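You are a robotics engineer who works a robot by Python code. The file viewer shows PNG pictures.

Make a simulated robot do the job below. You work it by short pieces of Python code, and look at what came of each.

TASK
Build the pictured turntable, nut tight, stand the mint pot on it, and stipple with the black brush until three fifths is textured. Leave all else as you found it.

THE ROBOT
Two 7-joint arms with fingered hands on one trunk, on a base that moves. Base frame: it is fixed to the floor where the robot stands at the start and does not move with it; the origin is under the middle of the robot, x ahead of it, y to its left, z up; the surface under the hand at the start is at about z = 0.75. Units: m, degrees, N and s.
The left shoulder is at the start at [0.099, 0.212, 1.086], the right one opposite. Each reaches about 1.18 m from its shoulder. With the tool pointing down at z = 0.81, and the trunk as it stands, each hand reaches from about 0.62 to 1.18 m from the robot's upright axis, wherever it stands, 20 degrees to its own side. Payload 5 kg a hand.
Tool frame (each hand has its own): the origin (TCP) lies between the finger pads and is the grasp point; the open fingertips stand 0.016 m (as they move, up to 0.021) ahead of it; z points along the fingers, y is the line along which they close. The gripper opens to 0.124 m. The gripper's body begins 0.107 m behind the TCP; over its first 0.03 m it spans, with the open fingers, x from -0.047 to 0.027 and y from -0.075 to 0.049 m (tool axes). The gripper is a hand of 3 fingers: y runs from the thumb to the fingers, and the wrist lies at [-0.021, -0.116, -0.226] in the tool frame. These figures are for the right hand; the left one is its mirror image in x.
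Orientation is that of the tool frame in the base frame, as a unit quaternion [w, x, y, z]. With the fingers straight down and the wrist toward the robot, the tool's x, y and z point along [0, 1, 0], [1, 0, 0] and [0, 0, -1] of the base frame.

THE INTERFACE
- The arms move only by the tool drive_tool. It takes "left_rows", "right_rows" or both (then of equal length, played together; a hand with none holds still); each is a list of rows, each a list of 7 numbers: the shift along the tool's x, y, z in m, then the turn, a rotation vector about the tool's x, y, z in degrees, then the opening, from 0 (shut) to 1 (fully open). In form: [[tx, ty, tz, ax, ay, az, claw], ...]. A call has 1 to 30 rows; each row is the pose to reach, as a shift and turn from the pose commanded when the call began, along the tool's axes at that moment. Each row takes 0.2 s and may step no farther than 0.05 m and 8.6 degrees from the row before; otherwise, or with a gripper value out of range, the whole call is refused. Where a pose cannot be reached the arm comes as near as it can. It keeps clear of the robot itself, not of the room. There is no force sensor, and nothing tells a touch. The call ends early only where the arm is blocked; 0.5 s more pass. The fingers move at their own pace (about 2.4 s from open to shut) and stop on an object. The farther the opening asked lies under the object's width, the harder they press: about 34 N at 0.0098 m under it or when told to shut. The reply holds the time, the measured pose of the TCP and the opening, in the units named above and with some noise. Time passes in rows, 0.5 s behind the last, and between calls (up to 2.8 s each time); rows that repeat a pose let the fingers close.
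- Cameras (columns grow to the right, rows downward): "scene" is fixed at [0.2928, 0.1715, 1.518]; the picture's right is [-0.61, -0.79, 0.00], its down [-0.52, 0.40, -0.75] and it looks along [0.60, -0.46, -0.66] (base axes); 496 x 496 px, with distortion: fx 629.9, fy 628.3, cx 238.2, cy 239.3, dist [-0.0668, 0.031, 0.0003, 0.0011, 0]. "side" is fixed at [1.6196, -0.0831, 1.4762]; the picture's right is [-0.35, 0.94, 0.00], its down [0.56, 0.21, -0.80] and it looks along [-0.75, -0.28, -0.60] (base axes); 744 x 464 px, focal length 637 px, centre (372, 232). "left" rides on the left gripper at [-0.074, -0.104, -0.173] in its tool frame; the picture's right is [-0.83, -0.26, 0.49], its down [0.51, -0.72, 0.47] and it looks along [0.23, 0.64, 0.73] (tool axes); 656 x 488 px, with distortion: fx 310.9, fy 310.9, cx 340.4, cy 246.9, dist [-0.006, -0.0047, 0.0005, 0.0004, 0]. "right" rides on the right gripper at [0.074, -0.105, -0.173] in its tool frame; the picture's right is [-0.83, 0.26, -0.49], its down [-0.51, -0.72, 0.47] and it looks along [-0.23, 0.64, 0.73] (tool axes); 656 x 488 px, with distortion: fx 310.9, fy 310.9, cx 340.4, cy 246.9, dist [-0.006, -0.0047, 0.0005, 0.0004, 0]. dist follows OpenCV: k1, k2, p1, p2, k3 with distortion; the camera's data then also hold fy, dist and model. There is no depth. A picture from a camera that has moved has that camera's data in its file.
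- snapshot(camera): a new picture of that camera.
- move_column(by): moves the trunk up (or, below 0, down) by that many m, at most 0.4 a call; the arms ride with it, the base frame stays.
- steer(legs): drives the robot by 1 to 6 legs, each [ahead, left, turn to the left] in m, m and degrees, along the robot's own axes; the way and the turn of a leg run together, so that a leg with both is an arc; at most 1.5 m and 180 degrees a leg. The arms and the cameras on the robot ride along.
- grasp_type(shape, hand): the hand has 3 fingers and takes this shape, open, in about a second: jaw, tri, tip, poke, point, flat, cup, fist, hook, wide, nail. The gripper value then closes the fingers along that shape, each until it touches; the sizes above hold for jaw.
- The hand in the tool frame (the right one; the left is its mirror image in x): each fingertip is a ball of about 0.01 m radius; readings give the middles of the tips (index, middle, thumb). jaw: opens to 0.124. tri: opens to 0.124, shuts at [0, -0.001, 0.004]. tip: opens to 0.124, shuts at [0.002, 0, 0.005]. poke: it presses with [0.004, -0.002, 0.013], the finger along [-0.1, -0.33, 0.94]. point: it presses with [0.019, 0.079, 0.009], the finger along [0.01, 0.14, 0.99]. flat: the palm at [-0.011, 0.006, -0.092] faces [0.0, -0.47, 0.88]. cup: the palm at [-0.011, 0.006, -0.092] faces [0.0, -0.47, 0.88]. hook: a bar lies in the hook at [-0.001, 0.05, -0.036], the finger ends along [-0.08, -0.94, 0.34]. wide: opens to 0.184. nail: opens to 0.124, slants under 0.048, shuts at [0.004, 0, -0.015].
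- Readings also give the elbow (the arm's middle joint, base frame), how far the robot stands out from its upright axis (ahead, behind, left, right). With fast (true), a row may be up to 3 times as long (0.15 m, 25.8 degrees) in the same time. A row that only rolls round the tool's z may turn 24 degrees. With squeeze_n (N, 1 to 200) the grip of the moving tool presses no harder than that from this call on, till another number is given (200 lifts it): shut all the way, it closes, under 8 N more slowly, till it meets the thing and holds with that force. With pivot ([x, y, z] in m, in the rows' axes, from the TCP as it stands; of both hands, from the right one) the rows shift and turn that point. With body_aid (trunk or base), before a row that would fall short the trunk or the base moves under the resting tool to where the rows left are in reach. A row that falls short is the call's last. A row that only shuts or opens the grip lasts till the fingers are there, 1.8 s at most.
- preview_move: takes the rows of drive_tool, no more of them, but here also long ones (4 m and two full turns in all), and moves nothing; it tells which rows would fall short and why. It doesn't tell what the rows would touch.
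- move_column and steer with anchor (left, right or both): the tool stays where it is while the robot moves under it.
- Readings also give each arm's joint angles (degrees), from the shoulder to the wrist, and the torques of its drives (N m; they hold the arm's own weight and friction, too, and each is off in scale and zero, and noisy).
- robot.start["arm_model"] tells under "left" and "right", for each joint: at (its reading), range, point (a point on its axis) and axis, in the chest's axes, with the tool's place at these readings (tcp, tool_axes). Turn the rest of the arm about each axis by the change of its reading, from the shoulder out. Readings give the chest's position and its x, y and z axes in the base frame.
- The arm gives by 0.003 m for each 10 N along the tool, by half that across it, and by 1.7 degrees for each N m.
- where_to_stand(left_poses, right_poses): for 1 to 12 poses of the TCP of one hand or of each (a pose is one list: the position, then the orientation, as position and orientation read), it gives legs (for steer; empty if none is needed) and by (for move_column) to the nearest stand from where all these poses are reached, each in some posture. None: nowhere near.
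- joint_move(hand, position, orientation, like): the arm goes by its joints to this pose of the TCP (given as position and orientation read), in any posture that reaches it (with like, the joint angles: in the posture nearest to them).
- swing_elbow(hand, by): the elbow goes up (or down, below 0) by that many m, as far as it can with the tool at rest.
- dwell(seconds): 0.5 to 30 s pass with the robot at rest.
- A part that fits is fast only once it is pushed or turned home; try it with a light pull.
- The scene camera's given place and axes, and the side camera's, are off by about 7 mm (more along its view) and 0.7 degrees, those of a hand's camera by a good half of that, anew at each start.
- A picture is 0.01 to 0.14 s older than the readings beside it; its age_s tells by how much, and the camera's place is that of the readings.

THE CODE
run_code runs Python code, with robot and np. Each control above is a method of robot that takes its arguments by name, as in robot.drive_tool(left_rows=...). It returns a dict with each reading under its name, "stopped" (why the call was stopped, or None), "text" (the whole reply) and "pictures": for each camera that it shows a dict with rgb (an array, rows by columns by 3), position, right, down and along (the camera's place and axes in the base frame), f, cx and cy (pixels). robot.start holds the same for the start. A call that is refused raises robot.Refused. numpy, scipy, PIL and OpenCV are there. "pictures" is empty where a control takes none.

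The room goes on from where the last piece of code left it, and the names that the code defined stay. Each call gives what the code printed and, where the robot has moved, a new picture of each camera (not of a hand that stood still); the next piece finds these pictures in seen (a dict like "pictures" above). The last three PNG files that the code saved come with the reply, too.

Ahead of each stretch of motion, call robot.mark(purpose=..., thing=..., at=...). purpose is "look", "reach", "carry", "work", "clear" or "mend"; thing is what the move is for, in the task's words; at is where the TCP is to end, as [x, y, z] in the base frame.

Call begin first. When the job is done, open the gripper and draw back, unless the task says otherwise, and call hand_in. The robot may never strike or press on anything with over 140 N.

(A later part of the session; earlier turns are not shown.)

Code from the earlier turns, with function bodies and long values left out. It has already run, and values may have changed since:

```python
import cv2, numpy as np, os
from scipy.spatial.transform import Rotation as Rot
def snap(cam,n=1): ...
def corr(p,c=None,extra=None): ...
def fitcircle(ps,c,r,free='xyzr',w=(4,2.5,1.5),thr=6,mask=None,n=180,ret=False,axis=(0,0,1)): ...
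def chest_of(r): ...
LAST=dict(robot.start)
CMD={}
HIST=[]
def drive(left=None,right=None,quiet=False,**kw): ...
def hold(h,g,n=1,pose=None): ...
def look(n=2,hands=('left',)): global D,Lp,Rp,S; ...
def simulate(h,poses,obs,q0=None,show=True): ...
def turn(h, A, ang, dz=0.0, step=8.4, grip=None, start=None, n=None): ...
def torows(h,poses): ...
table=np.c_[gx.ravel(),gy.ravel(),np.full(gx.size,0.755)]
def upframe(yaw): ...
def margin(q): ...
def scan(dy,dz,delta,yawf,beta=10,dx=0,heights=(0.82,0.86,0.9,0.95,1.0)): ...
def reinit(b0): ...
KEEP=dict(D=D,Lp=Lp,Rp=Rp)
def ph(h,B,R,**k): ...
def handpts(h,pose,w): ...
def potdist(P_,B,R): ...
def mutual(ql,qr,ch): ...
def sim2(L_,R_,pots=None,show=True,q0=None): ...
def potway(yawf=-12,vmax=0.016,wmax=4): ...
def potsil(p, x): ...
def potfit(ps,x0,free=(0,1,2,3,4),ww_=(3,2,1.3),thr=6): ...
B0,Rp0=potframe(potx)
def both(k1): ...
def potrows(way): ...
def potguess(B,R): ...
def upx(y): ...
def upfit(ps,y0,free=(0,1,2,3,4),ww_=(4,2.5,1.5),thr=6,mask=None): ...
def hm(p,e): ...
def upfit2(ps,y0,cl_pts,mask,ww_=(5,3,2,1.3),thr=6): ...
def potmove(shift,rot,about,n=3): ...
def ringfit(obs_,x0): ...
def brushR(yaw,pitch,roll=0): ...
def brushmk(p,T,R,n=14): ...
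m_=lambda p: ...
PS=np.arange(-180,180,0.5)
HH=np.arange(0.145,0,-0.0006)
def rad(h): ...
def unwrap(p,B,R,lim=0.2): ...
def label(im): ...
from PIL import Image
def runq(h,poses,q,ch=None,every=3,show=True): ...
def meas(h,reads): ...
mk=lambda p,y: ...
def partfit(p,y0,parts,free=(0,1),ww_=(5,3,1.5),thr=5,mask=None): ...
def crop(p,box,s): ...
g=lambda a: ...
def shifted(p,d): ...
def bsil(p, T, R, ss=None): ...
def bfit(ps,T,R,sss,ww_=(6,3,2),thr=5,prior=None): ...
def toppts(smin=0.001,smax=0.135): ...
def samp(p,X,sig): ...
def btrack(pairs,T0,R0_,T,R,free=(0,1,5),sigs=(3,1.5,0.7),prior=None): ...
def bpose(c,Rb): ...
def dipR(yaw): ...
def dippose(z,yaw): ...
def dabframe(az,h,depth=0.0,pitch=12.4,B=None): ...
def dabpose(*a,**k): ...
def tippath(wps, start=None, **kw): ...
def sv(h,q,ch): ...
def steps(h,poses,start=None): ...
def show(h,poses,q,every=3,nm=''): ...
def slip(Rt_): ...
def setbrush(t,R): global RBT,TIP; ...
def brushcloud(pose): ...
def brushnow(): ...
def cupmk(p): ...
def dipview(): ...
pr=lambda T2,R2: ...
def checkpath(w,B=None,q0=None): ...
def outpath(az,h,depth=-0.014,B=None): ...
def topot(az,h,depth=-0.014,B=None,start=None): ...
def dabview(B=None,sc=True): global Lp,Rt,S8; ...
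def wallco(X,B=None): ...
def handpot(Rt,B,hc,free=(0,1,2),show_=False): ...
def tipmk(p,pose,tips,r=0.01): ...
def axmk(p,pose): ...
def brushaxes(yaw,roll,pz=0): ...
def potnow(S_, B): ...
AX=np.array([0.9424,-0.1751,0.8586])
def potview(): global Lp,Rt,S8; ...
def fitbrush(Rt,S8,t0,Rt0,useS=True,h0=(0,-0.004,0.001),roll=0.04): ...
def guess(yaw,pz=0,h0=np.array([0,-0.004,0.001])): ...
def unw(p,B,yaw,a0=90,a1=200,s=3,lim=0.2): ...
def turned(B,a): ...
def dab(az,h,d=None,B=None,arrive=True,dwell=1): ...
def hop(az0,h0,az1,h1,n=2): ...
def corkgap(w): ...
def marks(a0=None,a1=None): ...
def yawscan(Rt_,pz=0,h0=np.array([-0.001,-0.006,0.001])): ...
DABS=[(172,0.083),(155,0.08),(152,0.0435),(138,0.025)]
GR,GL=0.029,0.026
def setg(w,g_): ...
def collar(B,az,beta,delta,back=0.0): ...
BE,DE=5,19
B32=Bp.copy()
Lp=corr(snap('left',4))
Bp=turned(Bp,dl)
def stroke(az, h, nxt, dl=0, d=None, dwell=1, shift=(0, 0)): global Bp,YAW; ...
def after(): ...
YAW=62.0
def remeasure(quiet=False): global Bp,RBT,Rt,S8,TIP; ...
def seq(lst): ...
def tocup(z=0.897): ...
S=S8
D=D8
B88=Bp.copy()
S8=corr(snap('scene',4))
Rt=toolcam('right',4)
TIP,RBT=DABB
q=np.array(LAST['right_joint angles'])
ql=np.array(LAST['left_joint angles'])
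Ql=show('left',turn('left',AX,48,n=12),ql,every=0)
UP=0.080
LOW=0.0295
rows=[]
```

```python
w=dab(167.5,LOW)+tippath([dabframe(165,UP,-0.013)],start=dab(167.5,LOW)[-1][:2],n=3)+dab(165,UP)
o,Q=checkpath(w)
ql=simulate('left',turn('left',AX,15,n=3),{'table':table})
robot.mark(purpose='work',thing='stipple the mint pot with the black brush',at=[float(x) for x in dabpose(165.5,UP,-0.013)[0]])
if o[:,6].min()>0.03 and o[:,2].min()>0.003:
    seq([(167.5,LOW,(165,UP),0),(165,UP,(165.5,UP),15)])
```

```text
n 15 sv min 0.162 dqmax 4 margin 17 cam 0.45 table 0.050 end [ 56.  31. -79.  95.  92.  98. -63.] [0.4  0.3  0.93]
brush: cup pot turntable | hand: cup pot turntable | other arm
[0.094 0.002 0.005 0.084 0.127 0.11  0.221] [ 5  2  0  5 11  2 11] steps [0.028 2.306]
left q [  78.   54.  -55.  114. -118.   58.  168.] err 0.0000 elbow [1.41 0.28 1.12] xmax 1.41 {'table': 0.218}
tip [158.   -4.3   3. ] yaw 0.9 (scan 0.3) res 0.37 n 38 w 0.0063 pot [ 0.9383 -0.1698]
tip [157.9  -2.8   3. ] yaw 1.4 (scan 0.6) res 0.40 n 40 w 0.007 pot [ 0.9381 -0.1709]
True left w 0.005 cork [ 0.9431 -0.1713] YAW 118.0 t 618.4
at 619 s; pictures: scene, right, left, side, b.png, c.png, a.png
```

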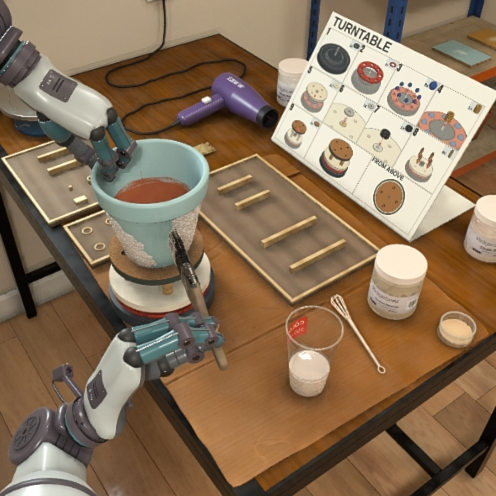

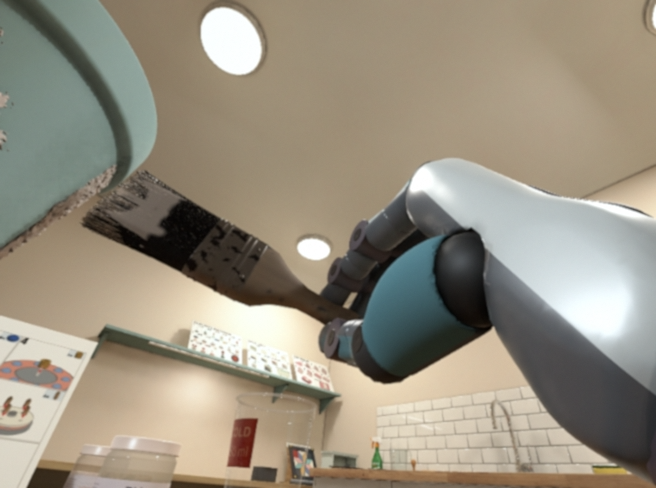

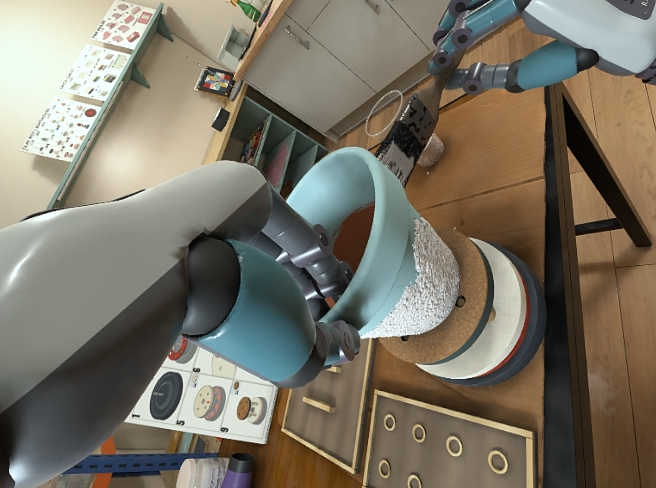

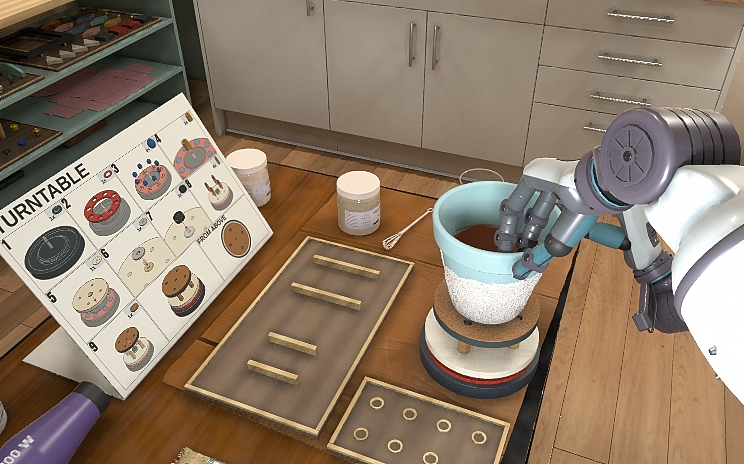

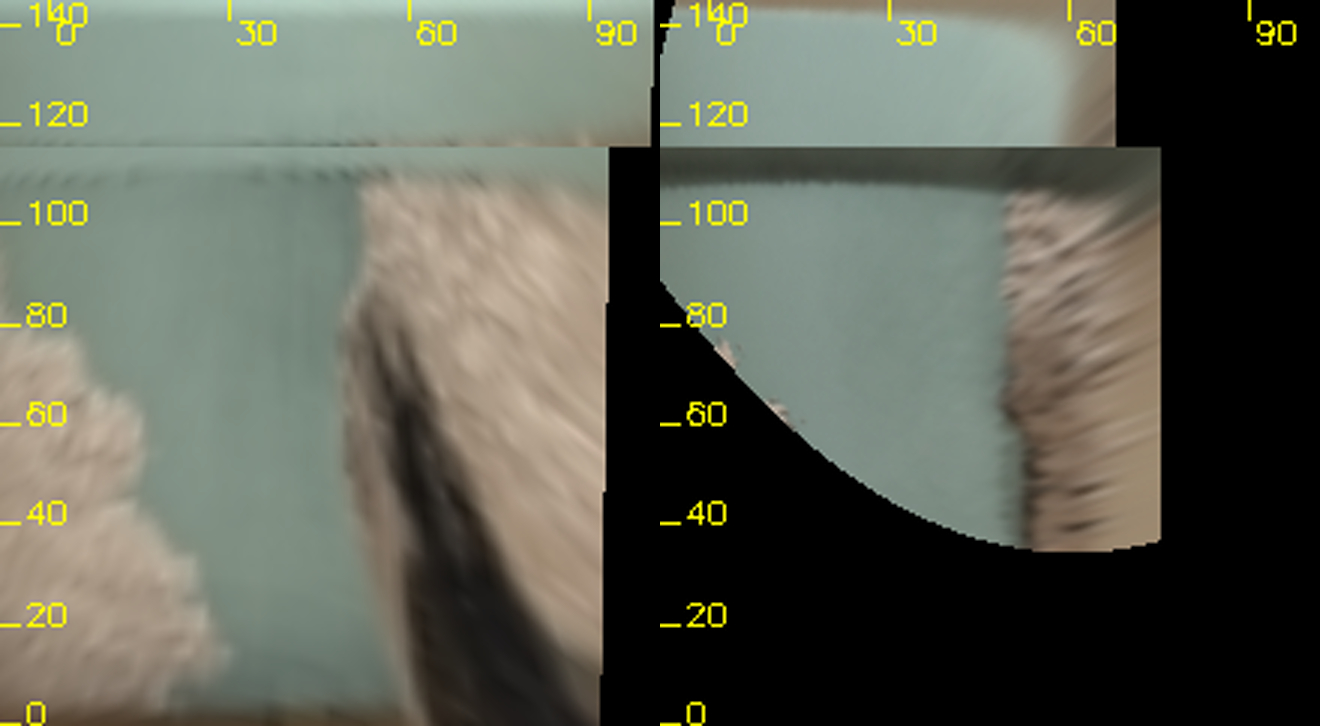

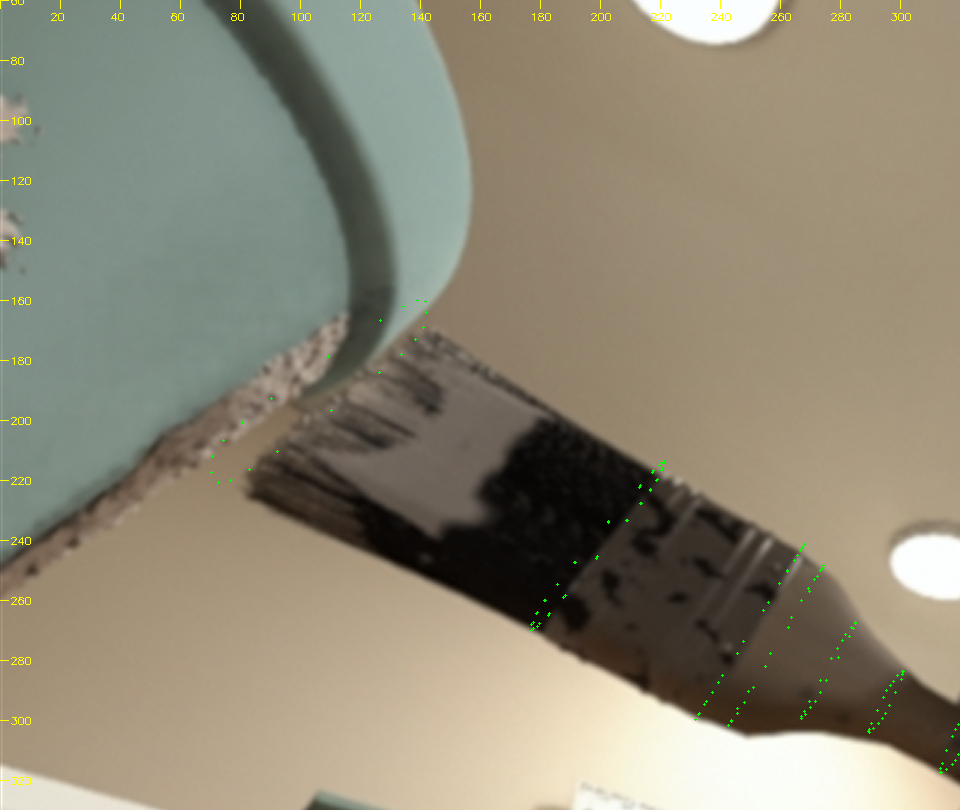

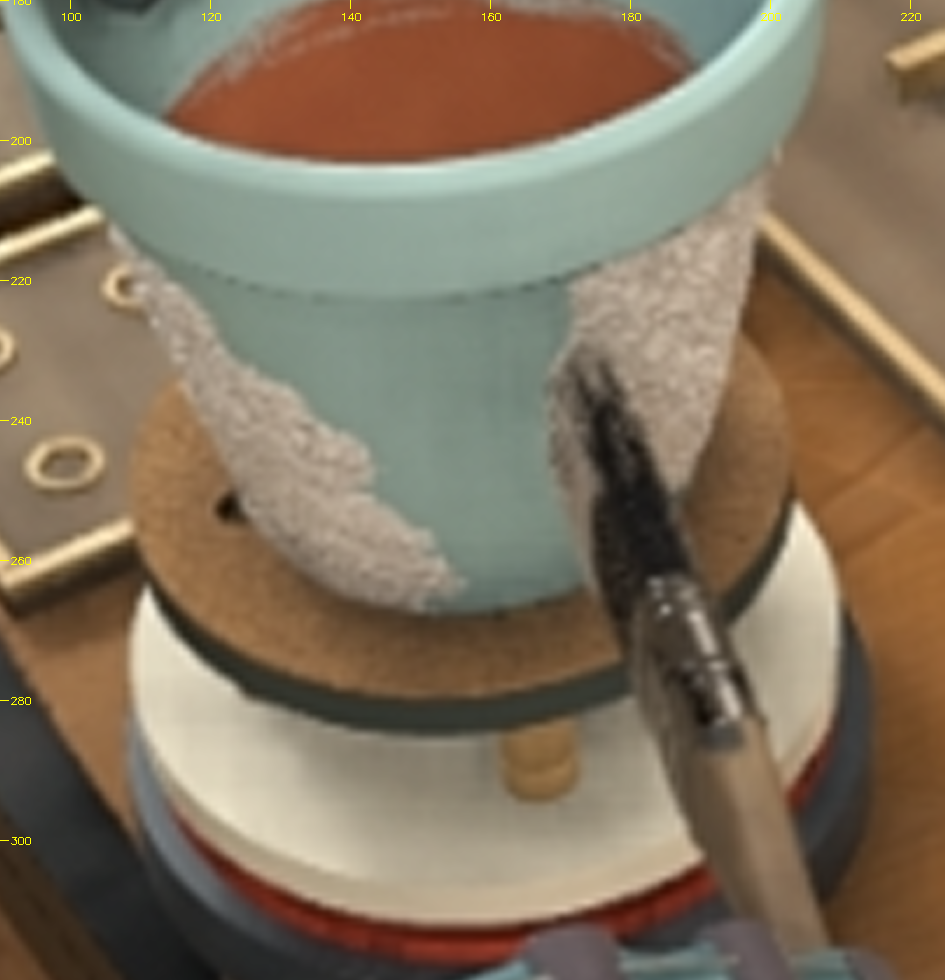

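```python
robot.mark(purpose='work',thing='stipple the mint pot with the black brush',at=[float(x) for x in dabpose(165,LOW,-0.013)[0]])
seq([(163.8,UP,(165,LOW),0),(165,LOW,(165,LOW),0)])
ch=chest_of(LAST);print(LAST['left_joint angles'],LAST['right_joint angles'])
print(CMD['left'][0],collar(Bp,30,BE,DE)[0], np.degrees(Rot.from_matrix(CMD['left'][1]@collar(Bp,30,BE,DE)[1].T).as_rotvec()))
```

```text
tip [158.   -3.8   3. ] yaw 1.1 (scan 0.3) res 0.38 n 40 w 0.007 pot [ 0.9382 -0.1711]
tip [158.   -3.9   3. ] yaw 1.1 (scan 0.3) res 0.43 n 39 w 0.007 pot [ 0.9382 -0.1711]
True left w 0.0047 cork [ 0.9432 -0.1713] YAW 118.0 t 624.1
[77.8, 53.9, -55.4, 113.7, -118.5, 58.1, 168.9] [54.0, 28.2, -78.9, 87.4, 90.3, 99.4, -58.7]
[ 1.005  -0.1355  0.9943] [ 1.0054 -0.1308  0.9948] [-0. -0.  2.]
at 624 s; pictures: scene, right, side, b.png, c.png, a.png
```

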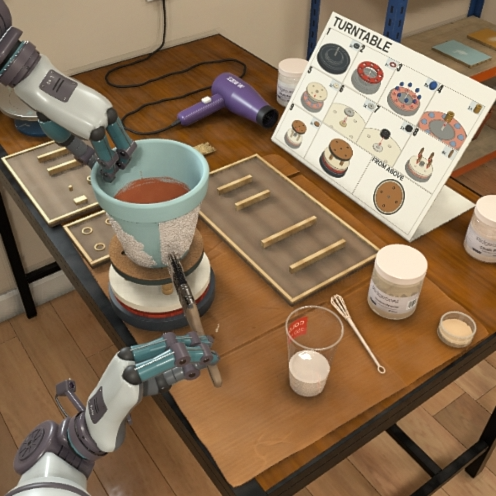

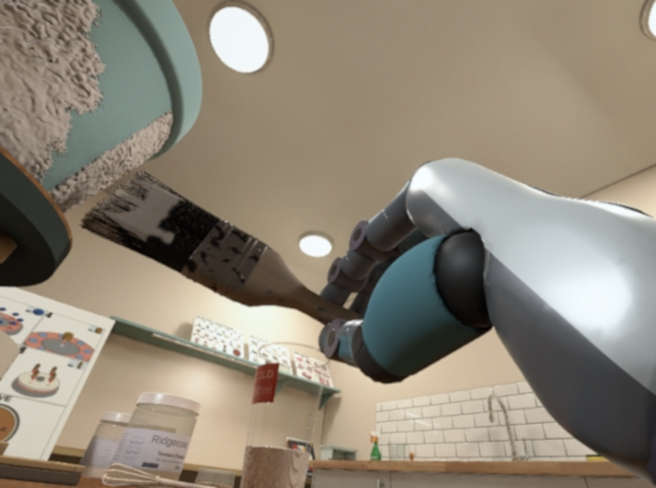

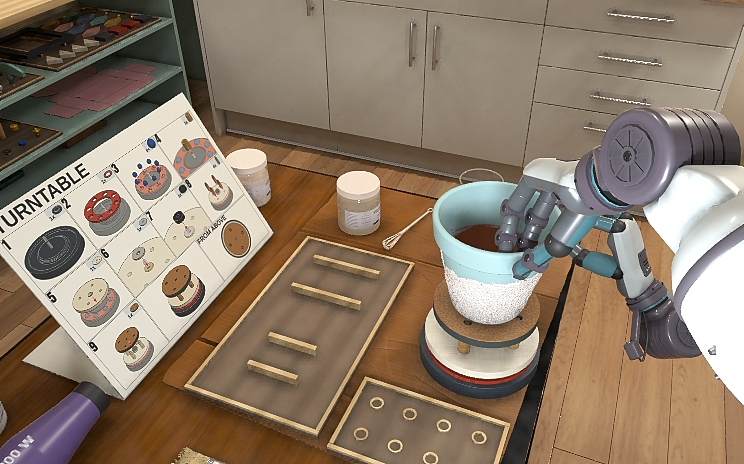

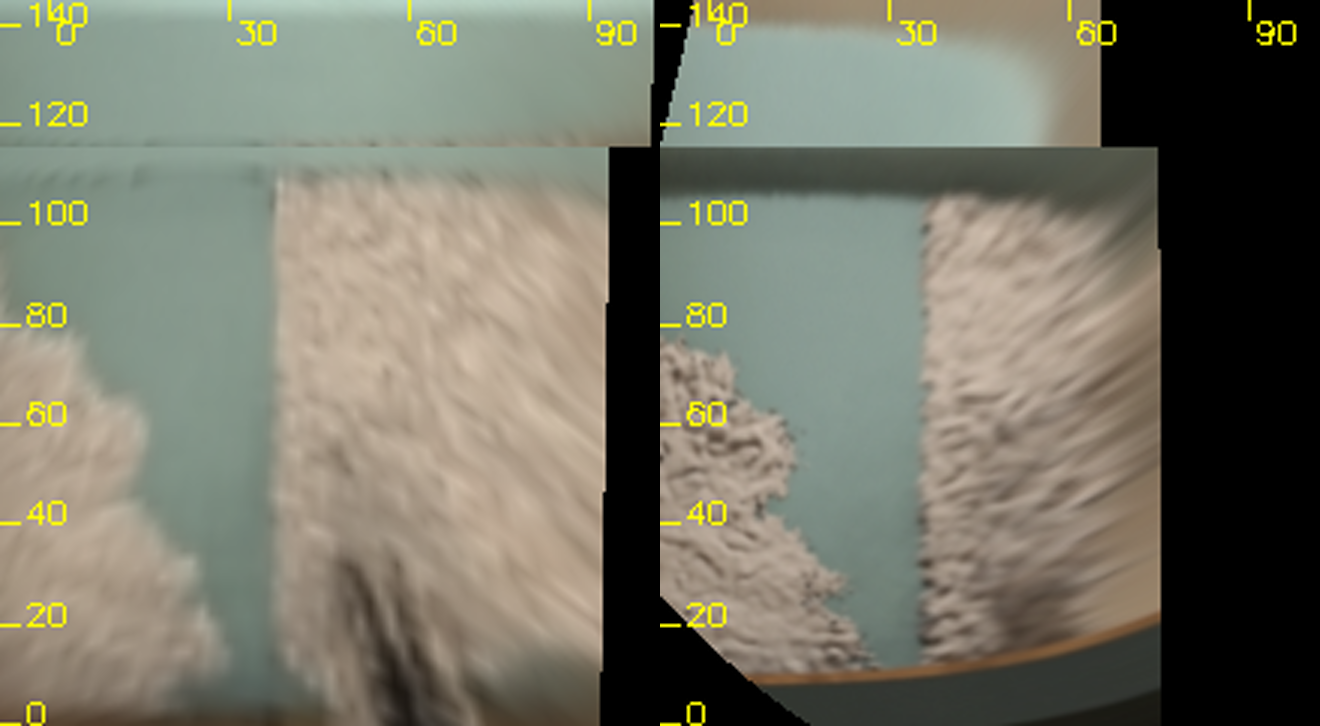

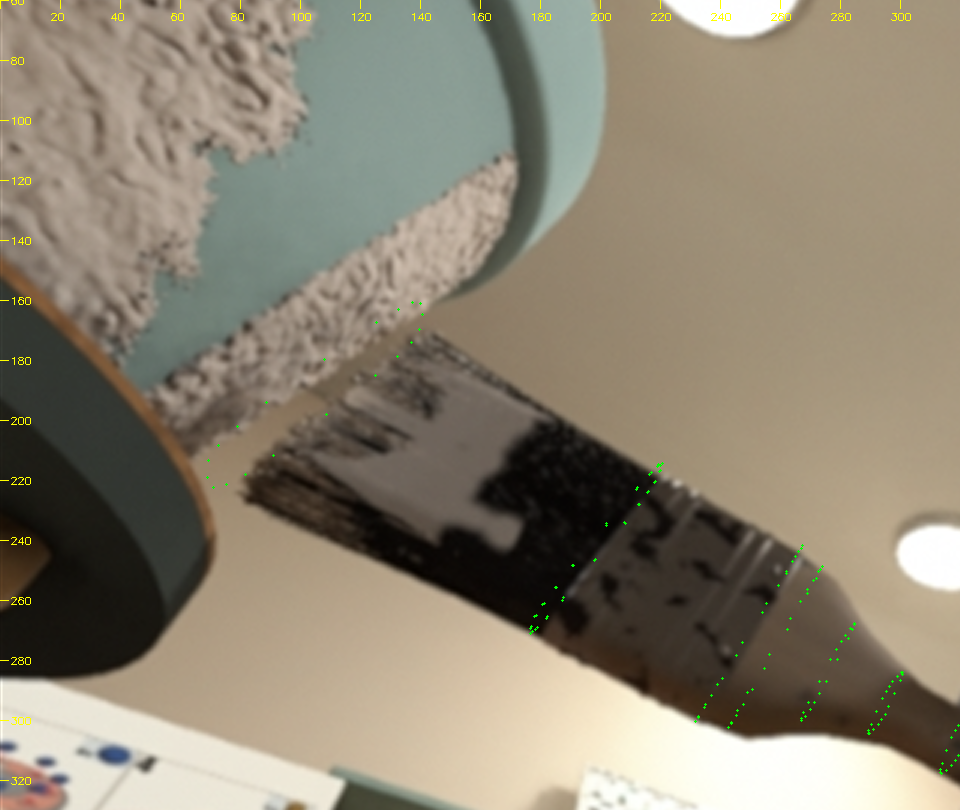

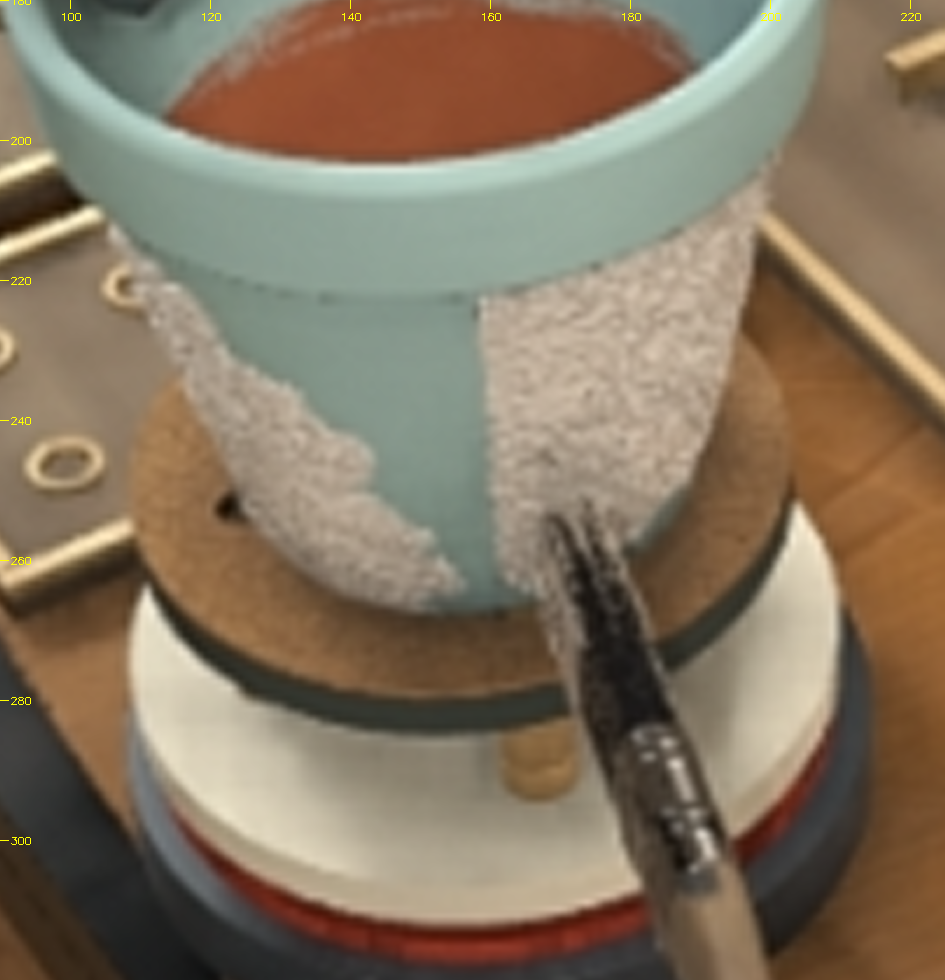

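```python
for i,(h,(p,R),r) in enumerate(HIST):
    if h=='left' and r['t']>440:
        az=np.degrees(np.arctan2(-R[1,1],-R[0,1]))
        print(i,round(r['t'],1),p.round(4),'az %.1f'%az,'w',r['left_width'],np.round(r['left_joint angles']),(np.array(r['left_position'])-p).round(4))
print(BE,DE)
for az in(-57,-55,32): print(az,collar(B32,az,BE,DE)[0],collar(Bp,az,BE,DE)[0],np.degrees(np.arctan2(-collar(Bp,az,BE,DE)[1][1,1],-collar(Bp,az,BE,DE)[1][0,1])))
```

```text
167 442.5 [ 0.9771 -0.1523  0.8544] az 122.0 w 0.0109 [  5.  26. -11. 116.  25.  -4.  89.] [-0.0016 -0.0015  0.0003]
168 443.5 [ 0.9746 -0.1525  0.8462] az 122.1 w 0.0109 [  5.  26. -11. 116.  24.  -4.  88.] [-0.002   0.0011 -0.0004]
169 444.4 [ 0.9748 -0.1531  0.8412] az 122.1 w 0.0109 [  5.  26. -12. 115.  24.  -4.  88.] [-0.0007  0.0005 -0.0002]
170 446.1 [ 0.9748 -0.1531  0.836 ] az 122.1 w 0.035 [  5.  26. -12. 114.  24.  -3.  88.] [-0.0013  0.0015  0.0006]
171 450.4 [ 1.3211 -0.3134  0.8577] az 105.0 w 0.0346 [ 53.  60. -33.  96.  41. -65.  42.] [0.0001 0.0014 0.0005]
172 453.2 [ 1.3211 -0.3134  0.8317] az 105.0 w 0.0413 [ 52.  59. -34.  95.  39. -62.  42.] [-0.      0.0012  0.0015]
173 456.3 [ 1.3204 -0.3166  0.7943] az 105.0 w 0.0089 [ 50.  57. -34.  92.  37. -60.  42.] [-0.0002  0.0014  0.0015]
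174 460.8 [ 0.9132 -0.1332  0.8596] az 92.0 w 0.0073 [ 54.  38. -53. 129.  16. -95.  64.] [-0.0008  0.0008 -0.0001]
175 461.7 [ 0.914  -0.1337  0.8559] az 92.1 w 0.0075 [ 51.  40. -52. 131.  12. -89.  66.] [-0.0022 -0.0004 -0.0003]
176 462.8 [ 0.9139 -0.1326  0.8454] az 92.1 w 0.0075 [ 50.  40. -53. 130.  11. -88.  66.] [-0.0008 -0.0004 -0.0008]
177 463.7 [ 0.9139 -0.1326  0.8374] az 92.1 w 0.0076 [ 50.  40. -53. 130.  11. -87.  66.] [-0.0025 -0.0002  0.0015]
178 465.2 [ 0.9139 -0.1326  0.8394] az 92.1 w 0.0254 [ 50.  40. -53. 130.  11. -88.  66.] [0.0005 0.0007 0.0002]
179 469.3 [ 1.3956 -0.3323  0.8327] az 125.0 w 0.0393 [ 55.  56. -32.  87.  32. -69.  55.] [0.0026 0.0003 0.0009]
180 472.9 [ 1.3959 -0.3336  0.7945] az 125.0 w 0.0093 [ 54.  55. -34.  85.  30. -66.  56.] [-0.0018  0.001   0.0001]
181 477.4 [ 0.9708 -0.2125  0.8591] az 92.0 w 0.0082 [ 57.  41. -49. 120.  22. -87.  57.] [-0.003   0.0009 -0.0017]
182 478.1 [ 0.97   -0.2144  0.8561] az 92.0 w 0.0071 [ 58.  40. -50. 120.  21. -88.  57.] [-0.0016  0.0003 -0.0012]
183 479.0 [ 0.97   -0.2142  0.8471] az 92.0 w 0.0071 [ 57.  40. -50. 119.  21. -88.  56.] [-0.0019 -0.0011  0.0005]
184 479.7 [ 0.97   -0.2142  0.8389] az 92.0 w 0.0072 [ 57.  40. -50. 118.  20. -87.  56.] [ 0.0001 -0.0024  0.0012]
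185 481.2 [ 0.97   -0.2142  0.8409] az 92.0 w 0.0268 [ 57.  40. -50. 118.  20. -87.  56.] [ 0.0001 -0.0023 -0.0008]
186 484.8 [ 1.3917 -0.2048  0.828 ] az 128.0 w 0.117 [ 37.  71. -29. 106.  33. -68.  72.] [-0.0007  0.0018  0.0004]
187 487.6 [ 1.3916 -0.2048  0.7715] az 128.0 w 0.1728 [ 36.  68. -31. 103.  28. -64.  74.] [-0.0007  0.0007  0.0001]
188 489.5 [ 1.3916 -0.2048  0.7715] az 128.0 w 0.1425 [ 36.  68. -31. 103.  28. -64.  74.] [-0.0012  0.0021  0.0028]
189 490.8 [ 1.3916 -0.2048  0.7975] az 128.0 w 0.1425 [ 36.  70. -30. 105.  30. -66.  73.] [-0.0005  0.0012  0.0005]
190 495.1 [ 0.9419 -0.177   0.8642] az 77.3 w 0.142 [ 54.  43. -48. 125.  26. -79.  47.] [ 0.0006  0.0001 -0.0003]
191 496.1 [ 0.9406 -0.1782  0.8608] az 77.4 w 0.1432 [ 54.  44. -48. 124.  27. -78.  47.] [-0.0016  0.001  -0.0002]
192 497.3 [ 0.9416 -0.1785  0.8538] az 77.4 w 0.142 [ 53.  44. -48. 124.  26. -77.  47.] [-0.001   0.0005 -0.0011]
193 498.6 [ 0.9419 -0.1785  0.8433] az 77.4 w 0.1416 [ 53.  44. -48. 124.  26. -76.  47.] [-0.0022 -0.0016  0.004 ]
194 501.3 [ 0.9419 -0.1785  0.9   ] az 77.4 w 0.1711 [ 56.  44. -46. 127.  30. -82.  47.] [-0.0006 -0.0007  0.0003]
195 517.7 [ 0.8466 -0.0016  0.8415] az -31.0 w 0.044 [ 20.  30. -24. 110. -66.  38.   1.] [-0.0014  0.0013  0.0008]
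197 519.4 [ 0.8228 -0.0787  0.8247] az -31.2 w 0.044 [ 29.  24. -26.  98. -66.  42.  -1.] [0.0008 0.0008 0.0003]
199 522.5 [ 0.8228 -0.0787  0.8247] az -31.2 w 0.0065 [ 29.  24. -26.  98. -66.  42.  -1.] [-0.0007  0.0016  0.0008]
201 524.1 [ 0.8353 -0.0452  0.875 ] az -30.2 w 0.0056 [ 35.  39. -36. 112. -79.  30.  38.] [-0.0015  0.0021 -0.0035]
203 529.4 [ 1.0154 -0.185   0.9825] az -17.4 w 0.0049 [ 74.  42. -42.  82. -72.  78.  94.] [-0.0036  0.0005 -0.0036]
205 530.5 [ 1.0143 -0.1894  0.9798] az -17.0 w 0.0049 [ 76.  41. -43.  81. -73.  78.  95.] [-0.0019  0.0001 -0.0032]
207 531.7 [ 1.014  -0.1902  0.9713] az -17.0 w 0.0048 [ 75.  41. -43.  80. -73.  78.  94.] [-0.0029  0.001   0.0017]
209 533.4 [ 1.014  -0.1902  0.9723] az -17.0 w 0.0056 [ 76.  41. -43.  80. -73.  79.  94.] [-0.0016  0.0016 -0.0003]
223 564.8 [ 1.0144 -0.1623  0.9723] az 5.0 w 0.0012 [ 69.  49. -43.  98. -85.  59. 120.] [-0.0023  0.0002 -0.0005]
227 570.2 [ 1.0085 -0.148   0.9723] az 18.0 w 0.0 [  66.   52.  -44.  107. -100.   51.  141.] [ 0.0004  0.0008 -0.0002]
229 571.4 [ 1.0004 -0.1354  0.9723] az 30.0 w 0.0025 [  64.   53.  -43.  114. -119.   51.  164.] [ 0.0003 -0.0004  0.0007]
231 576.1 [ 0.9867 -0.235   0.9943] az -58.6 w 0.0416 [ 95.  25. -58.  51. -73. 108.  56.] [-0.0001  0.0016 -0.0006]
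233 578.0 [ 0.9867 -0.235   0.9943] az -58.6 w 0.0062 [ 95.  25. -58.  51. -73. 107.  56.] [-0.0004  0.0012 -0.0005]
234 579.5 [ 1.0052 -0.2152  0.9943] az -37.6 w 0.0057 [ 88.  35. -54.  69. -72.  92.  76.] [-0.0007  0.0016  0.001 ]
236 584.4 [ 1.0114 -0.2027  0.9943] az -25.6 w 0.0057 [ 85.  40. -53.  78. -74.  82.  89.] [-0.0022  0.0017  0.    ]
238 586.7 [ 1.0156 -0.1888  0.9943] az -13.6 w 0.0056 [ 82.  45. -52.  87. -78.  73. 102.] [-0.002   0.0012  0.0002]
241 591.5 [ 1.0168 -0.1712  0.9943] az 0.4 w 0.0051 [ 80.  50. -53.  97. -86.  63. 119.] [-0.0013  0.0016  0.0004]
248 611.5 [ 1.0132 -0.1526  0.9943] az 15.4 w 0.006 [  79.   53.  -54.  106. -100.   57.  143.] [-0.0015  0.0001 -0.0005]
251 618.4 [ 1.005  -0.1355  0.9943] az 30.4 w 0.005 [  78.   54.  -55.  114. -118.   58.  169.] [0.0003 0.0015 0.0003]
5 19
-57 [ 0.9846 -0.2331  0.9948] [ 0.982  -0.2361  0.9948] -58.631544502906806
-55 [ 0.9869 -0.2315  0.9948] [ 0.9842 -0.2345  0.9948] -56.63154450290682
32 [ 1.0066 -0.1254  0.9948] [ 1.004  -0.1285  0.9948] 30.368455497093194
at 624 s; pictures: none, as the robot has not moved
```

```python
DL=np.array([-0.001,-0.0038,-0.0005])
def regrip_rows(az0,az1,B):
    n=int(np.ceil(abs(az1-az0)/8.3+1.1));ww=np.minimum(1,np.minimum(np.arange(n)+0.7,np.arange(n)[::-1]+0.7)/1.5);s=np.cumsum(ww)/ww.sum()
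    P0,R0=CMD['left'];off=P0-collar(B+DL,az0,BE,DE)[0];o=hold('left',0.34,2)
    for t in s:
        p,R=collar(B+DL,az0+(az1-az0)*t,BE,DE);o.append((p+off*max(0,1-3*t),R,0.34))
    return o
wl=regrip_rows(32,-57,Bp);print(steps('left',wl),len(wl))
Q=show('left',wl,np.array(LAST['left_joint angles']));ch=chest_of(LAST);qr=np.array(LAST['right_joint angles'])
print('mutual',min(mutual(q,qr,ch) for q in Q))
gap=[]
for x in wl[2:]:
    P_,r_=handpts('left',x[:2],0.01+x[2]*0.062);gap.append((potdist(P_,Bp+DL,np.eye(3))-r_).min())
print(np.round(gap,4));pv=robot.preview_move(left_rows=torows('left',wl));print(pv['text'] if isinstance(pv,dict) else pv)
```

```text
[0.011 8.14 ] 14
 n 14 sv min 0.096 dqmax 14 margin 4 cam 0.79 table 0.218 end [ 97.  24. -61.  49. -71. 107.  54.] [1.21 0.1  1.17]
    q5/q6 [(-117, 57), (-103, 55), (-80, 65), (-71, 85), (-70, 104)]
mutual 0.2420908280793377
[0.0114 0.0116 0.0119 0.0123 0.0124 0.0124 0.0124 0.0124 0.0124 0.0124 0.0124 0.0124]
every row is in reach
left fingertips at the last pose, as now bent (base frame): [[0.984, -0.224, 0.986], [0.964, -0.237, 0.995], [0.987, -0.252, 0.99]]
at 624 s; pictures: scene, side
```

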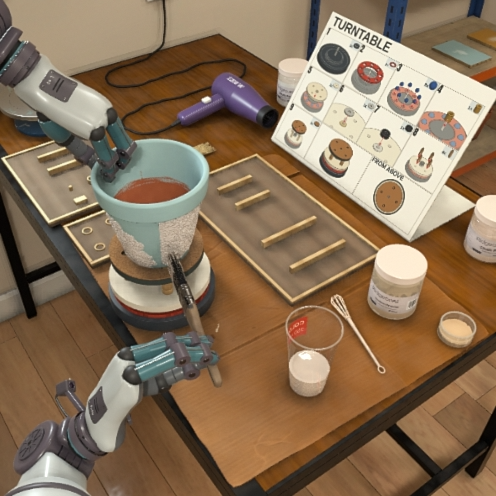

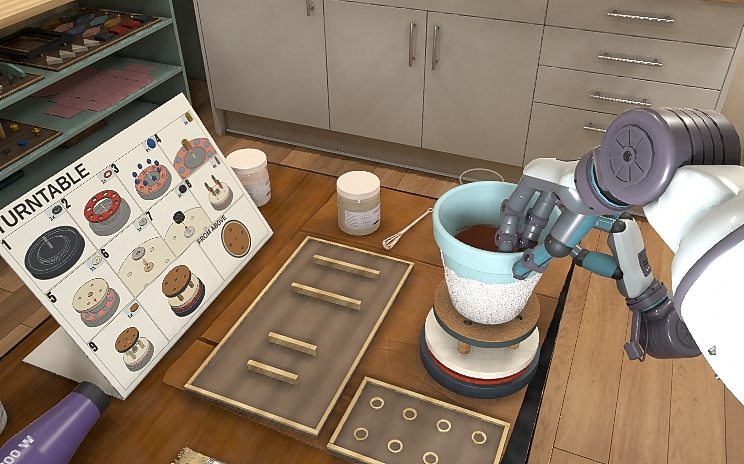

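```python
KEEP['S_118'],KEEP['D_118'],KEEP['R_118']=S8,corr(snap('side',6)),Rt;B118=Bp.copy()
robot.mark(purpose='reach',thing='the mint pot (its collar, to turn it on)',at=[float(x) for x in wl[-1][0]])
r=drive(left=wl)
S_=corr(snap('scene',6));Bn=potnow(S_,Bp);print(Bn,Bp,fitcircle([S_],AX,0.074,'xy')[0][:2].round(4))
Image.fromarray(np.hstack([unw(KEEP['S_118'],Bp,YAW,-10,100),unw(S_,Bn,YAW,-10,100)])).save('b.png')
```

```text
left: cmd [ 0.981  -0.2399  0.9943] meas-cmd mm [-1.9  1.2  1. ] rot [ 0.  -0.   0.3] w 0.0434 elbow [1.21 0.1  1.17]
[ 0.9377 -0.171   0.862 ] [ 0.9382 -0.1711  0.862 ] [ 0.943  -0.1715]
at 629 s; pictures: scene, left, side, b.png
```

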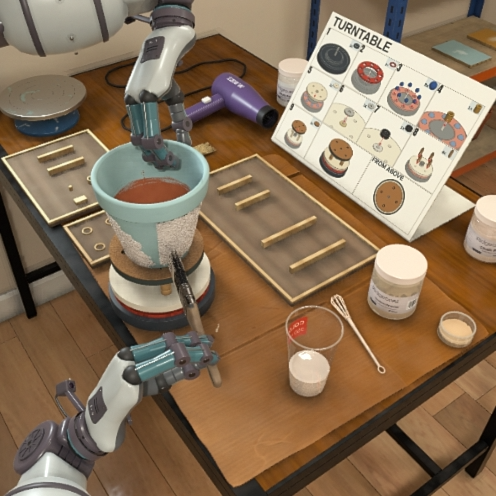

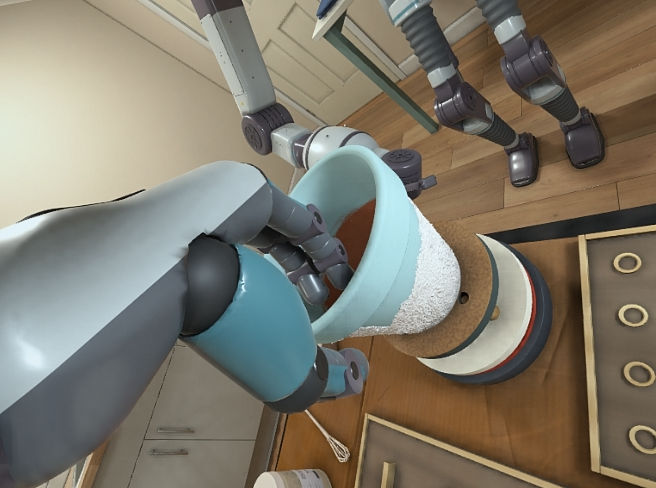

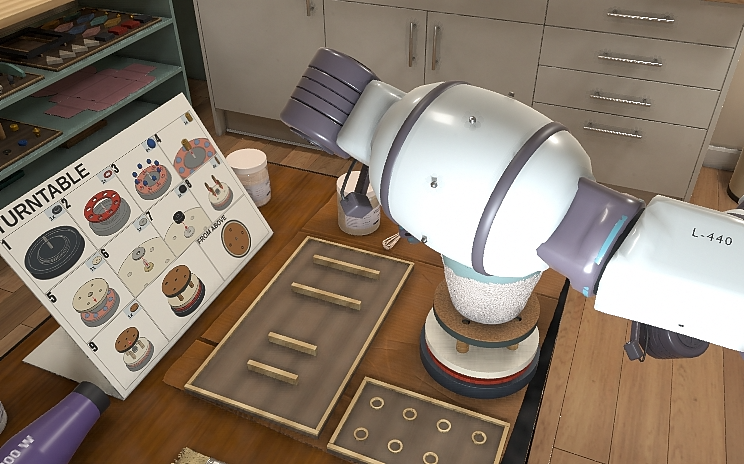

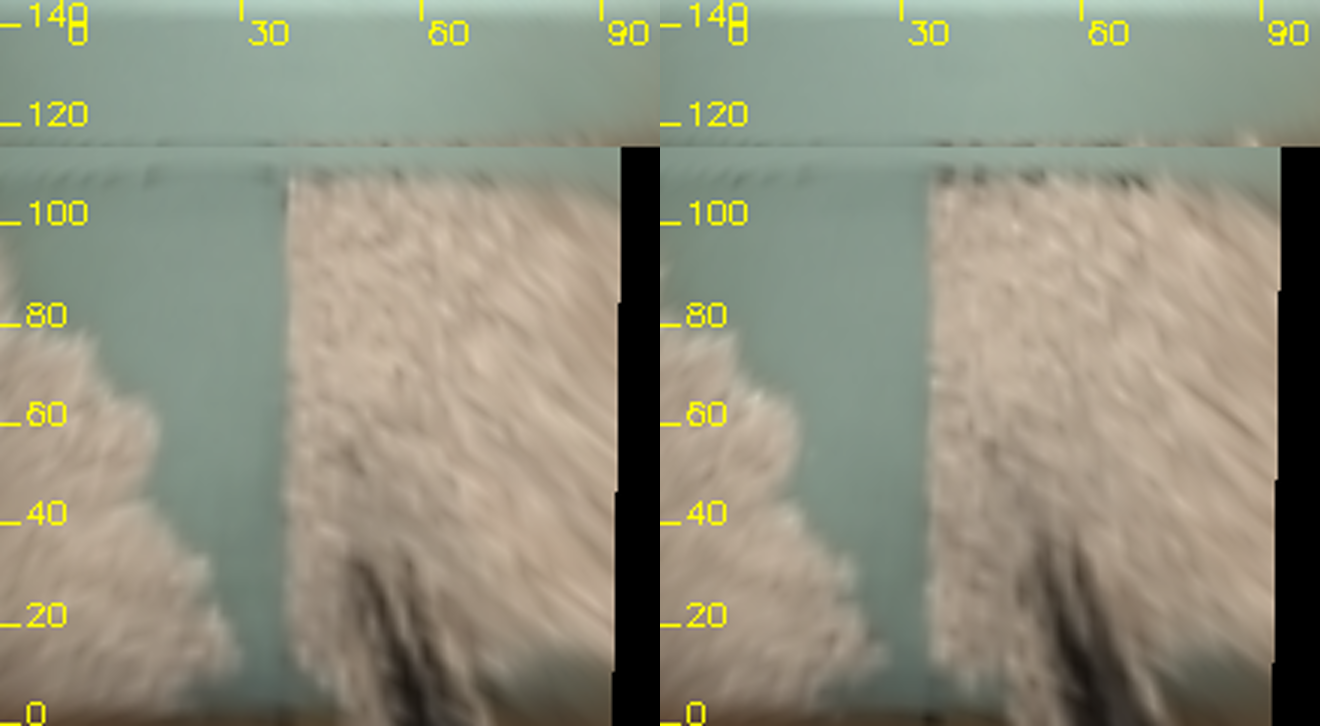

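```python
YAW=115.0;Bp=Bn
KEEP['S_115'],KEEP['L_115']=S_,corr(snap('left',4));B115=Bp.copy()
r=drive(left=hold('left',GL,2),squeeze_n=7)
if 0.003<LAST['left_width']<0.012:
    robot.mark(purpose='work',thing='turn the mint pot on the turntable',at=[float(x) for x in turn('left',AX,19)[-1][0]])
    r=drive(left=setg(turn('left',AX,19),GL));YAW+=19;Bp=turned(Bp,19)
after()
```

```text
left: cmd [ 0.981  -0.2399  0.9943] meas-cmd mm [-1.7  1.3  1. ] rot [ 0.  -0.   0.3] w 0.0064 elbow [1.21 0.1  1.17]
left: cmd [ 1.     -0.2238  0.9943] meas-cmd mm [0.5 1.1 0.8] rot [-0.1 -0.1  0.1] w 0.0059 elbow [1.28 0.15 1.14]
tip [158.   -5.1   3. ] yaw 0.6 (scan -0.1) res 0.34 n 39 w 0.0067 pot [ 0.9384 -0.1744]
True left w 0.0059 cork [ 0.9432 -0.1733] YAW 134.0 t 633.0
at 634 s; pictures: scene, left, side, b.png, c.png, a.png
```

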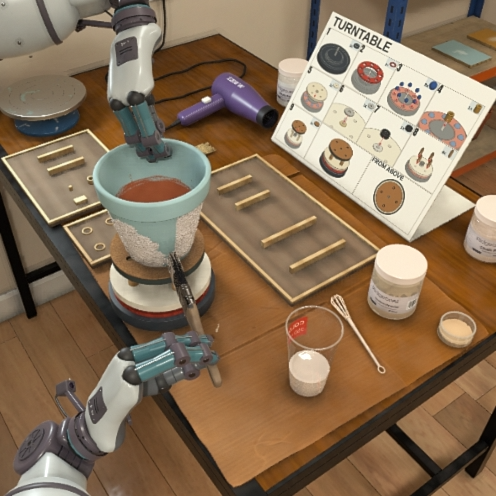

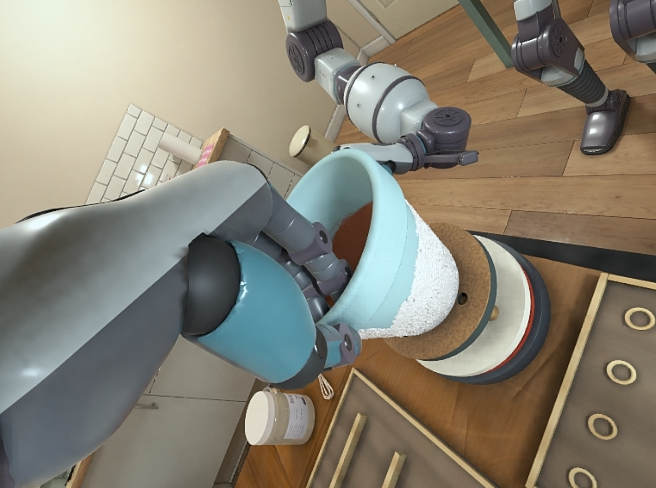

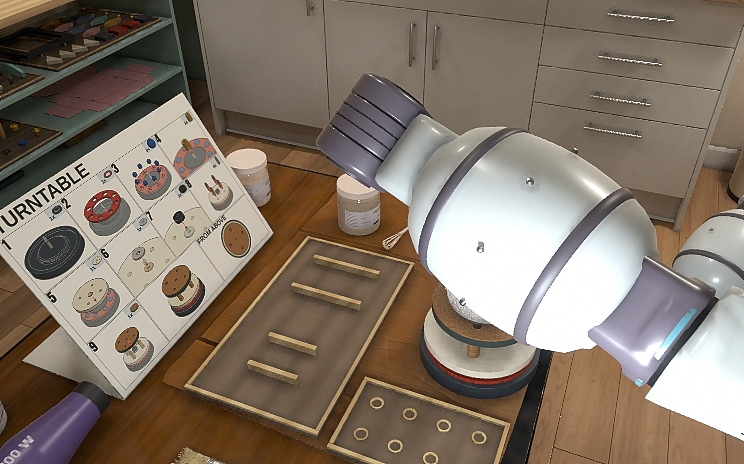

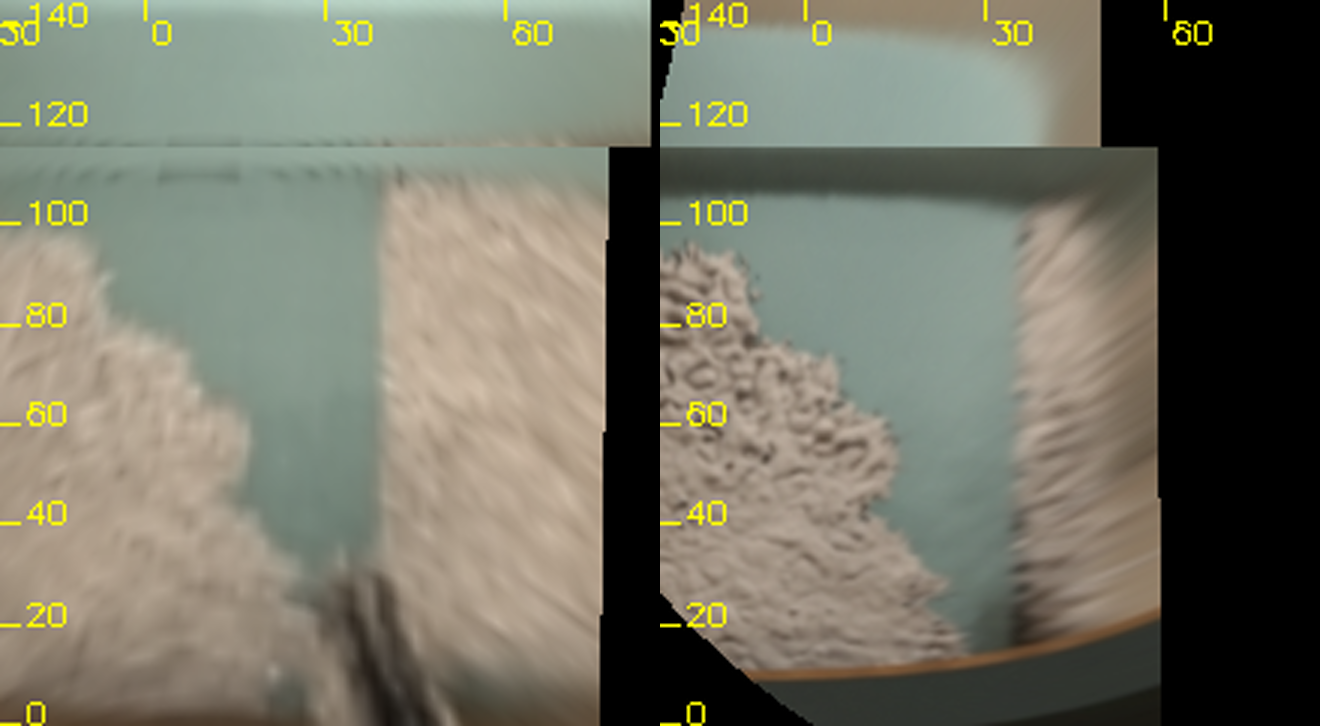

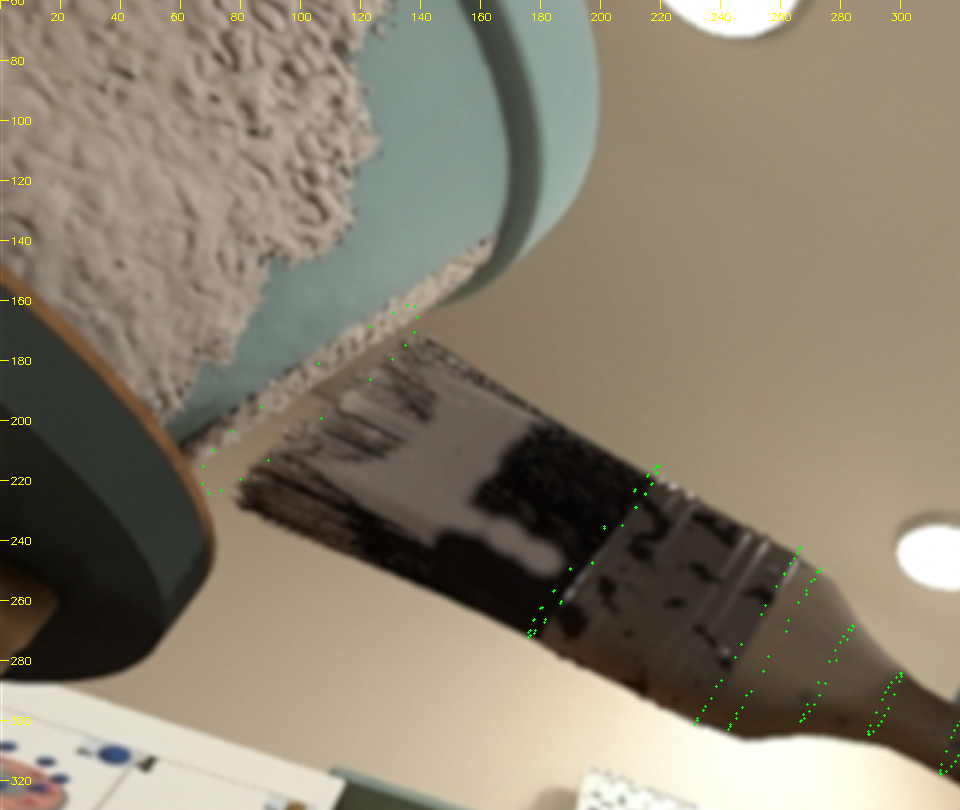

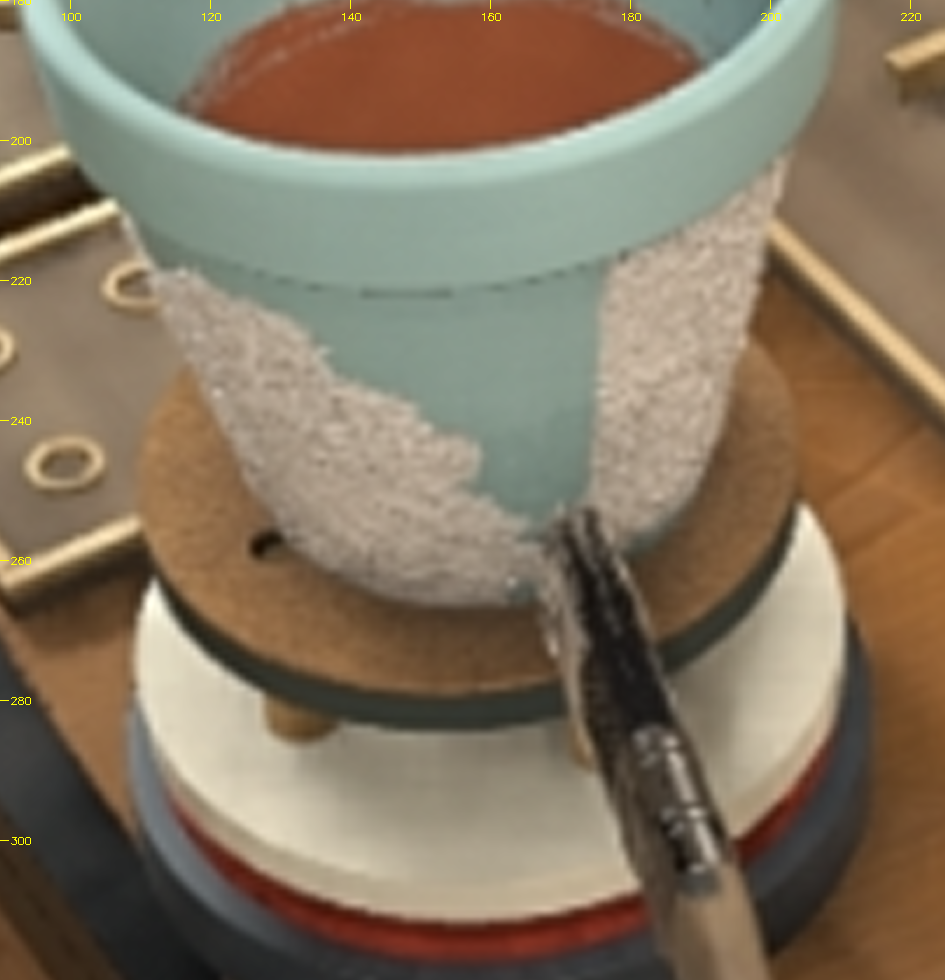

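```python
robot.mark(purpose='work',thing='stipple the mint pot with the black brush',at=[float(x) for x in dabpose(165,0.1,-0.017)[0]])
stroke(165,LOW,(166,UP))
if remeasure():
    stroke(166,UP,(166,UP),dl=14.5,shift=(0,0.001))
    if remeasure(): stroke(166,UP-0.002,(166,UP))
after()
```

```text
tip [158.   -5.2   3. ] yaw 0.6 (scan -0.1) res 0.35 n 40 w 0.0067 pot [ 0.9384 -0.1739]
tip [157.9  -2.6   3. ] yaw 1.5 (scan 0.9) res 0.47 n 42 w 0.0063 pot [ 0.9386 -0.1735]
tip [157.9  -2.5   3. ] yaw 1.6 (scan 0.9) res 0.41 n 42 w 0.0069 pot [ 0.9385 -0.1734]
True left w 0.0051 cork [ 0.9426 -0.1713] YAW 148.5 t 641.2
at 642 s; pictures: scene, right, left, side, b.png, c.png, a.png
```

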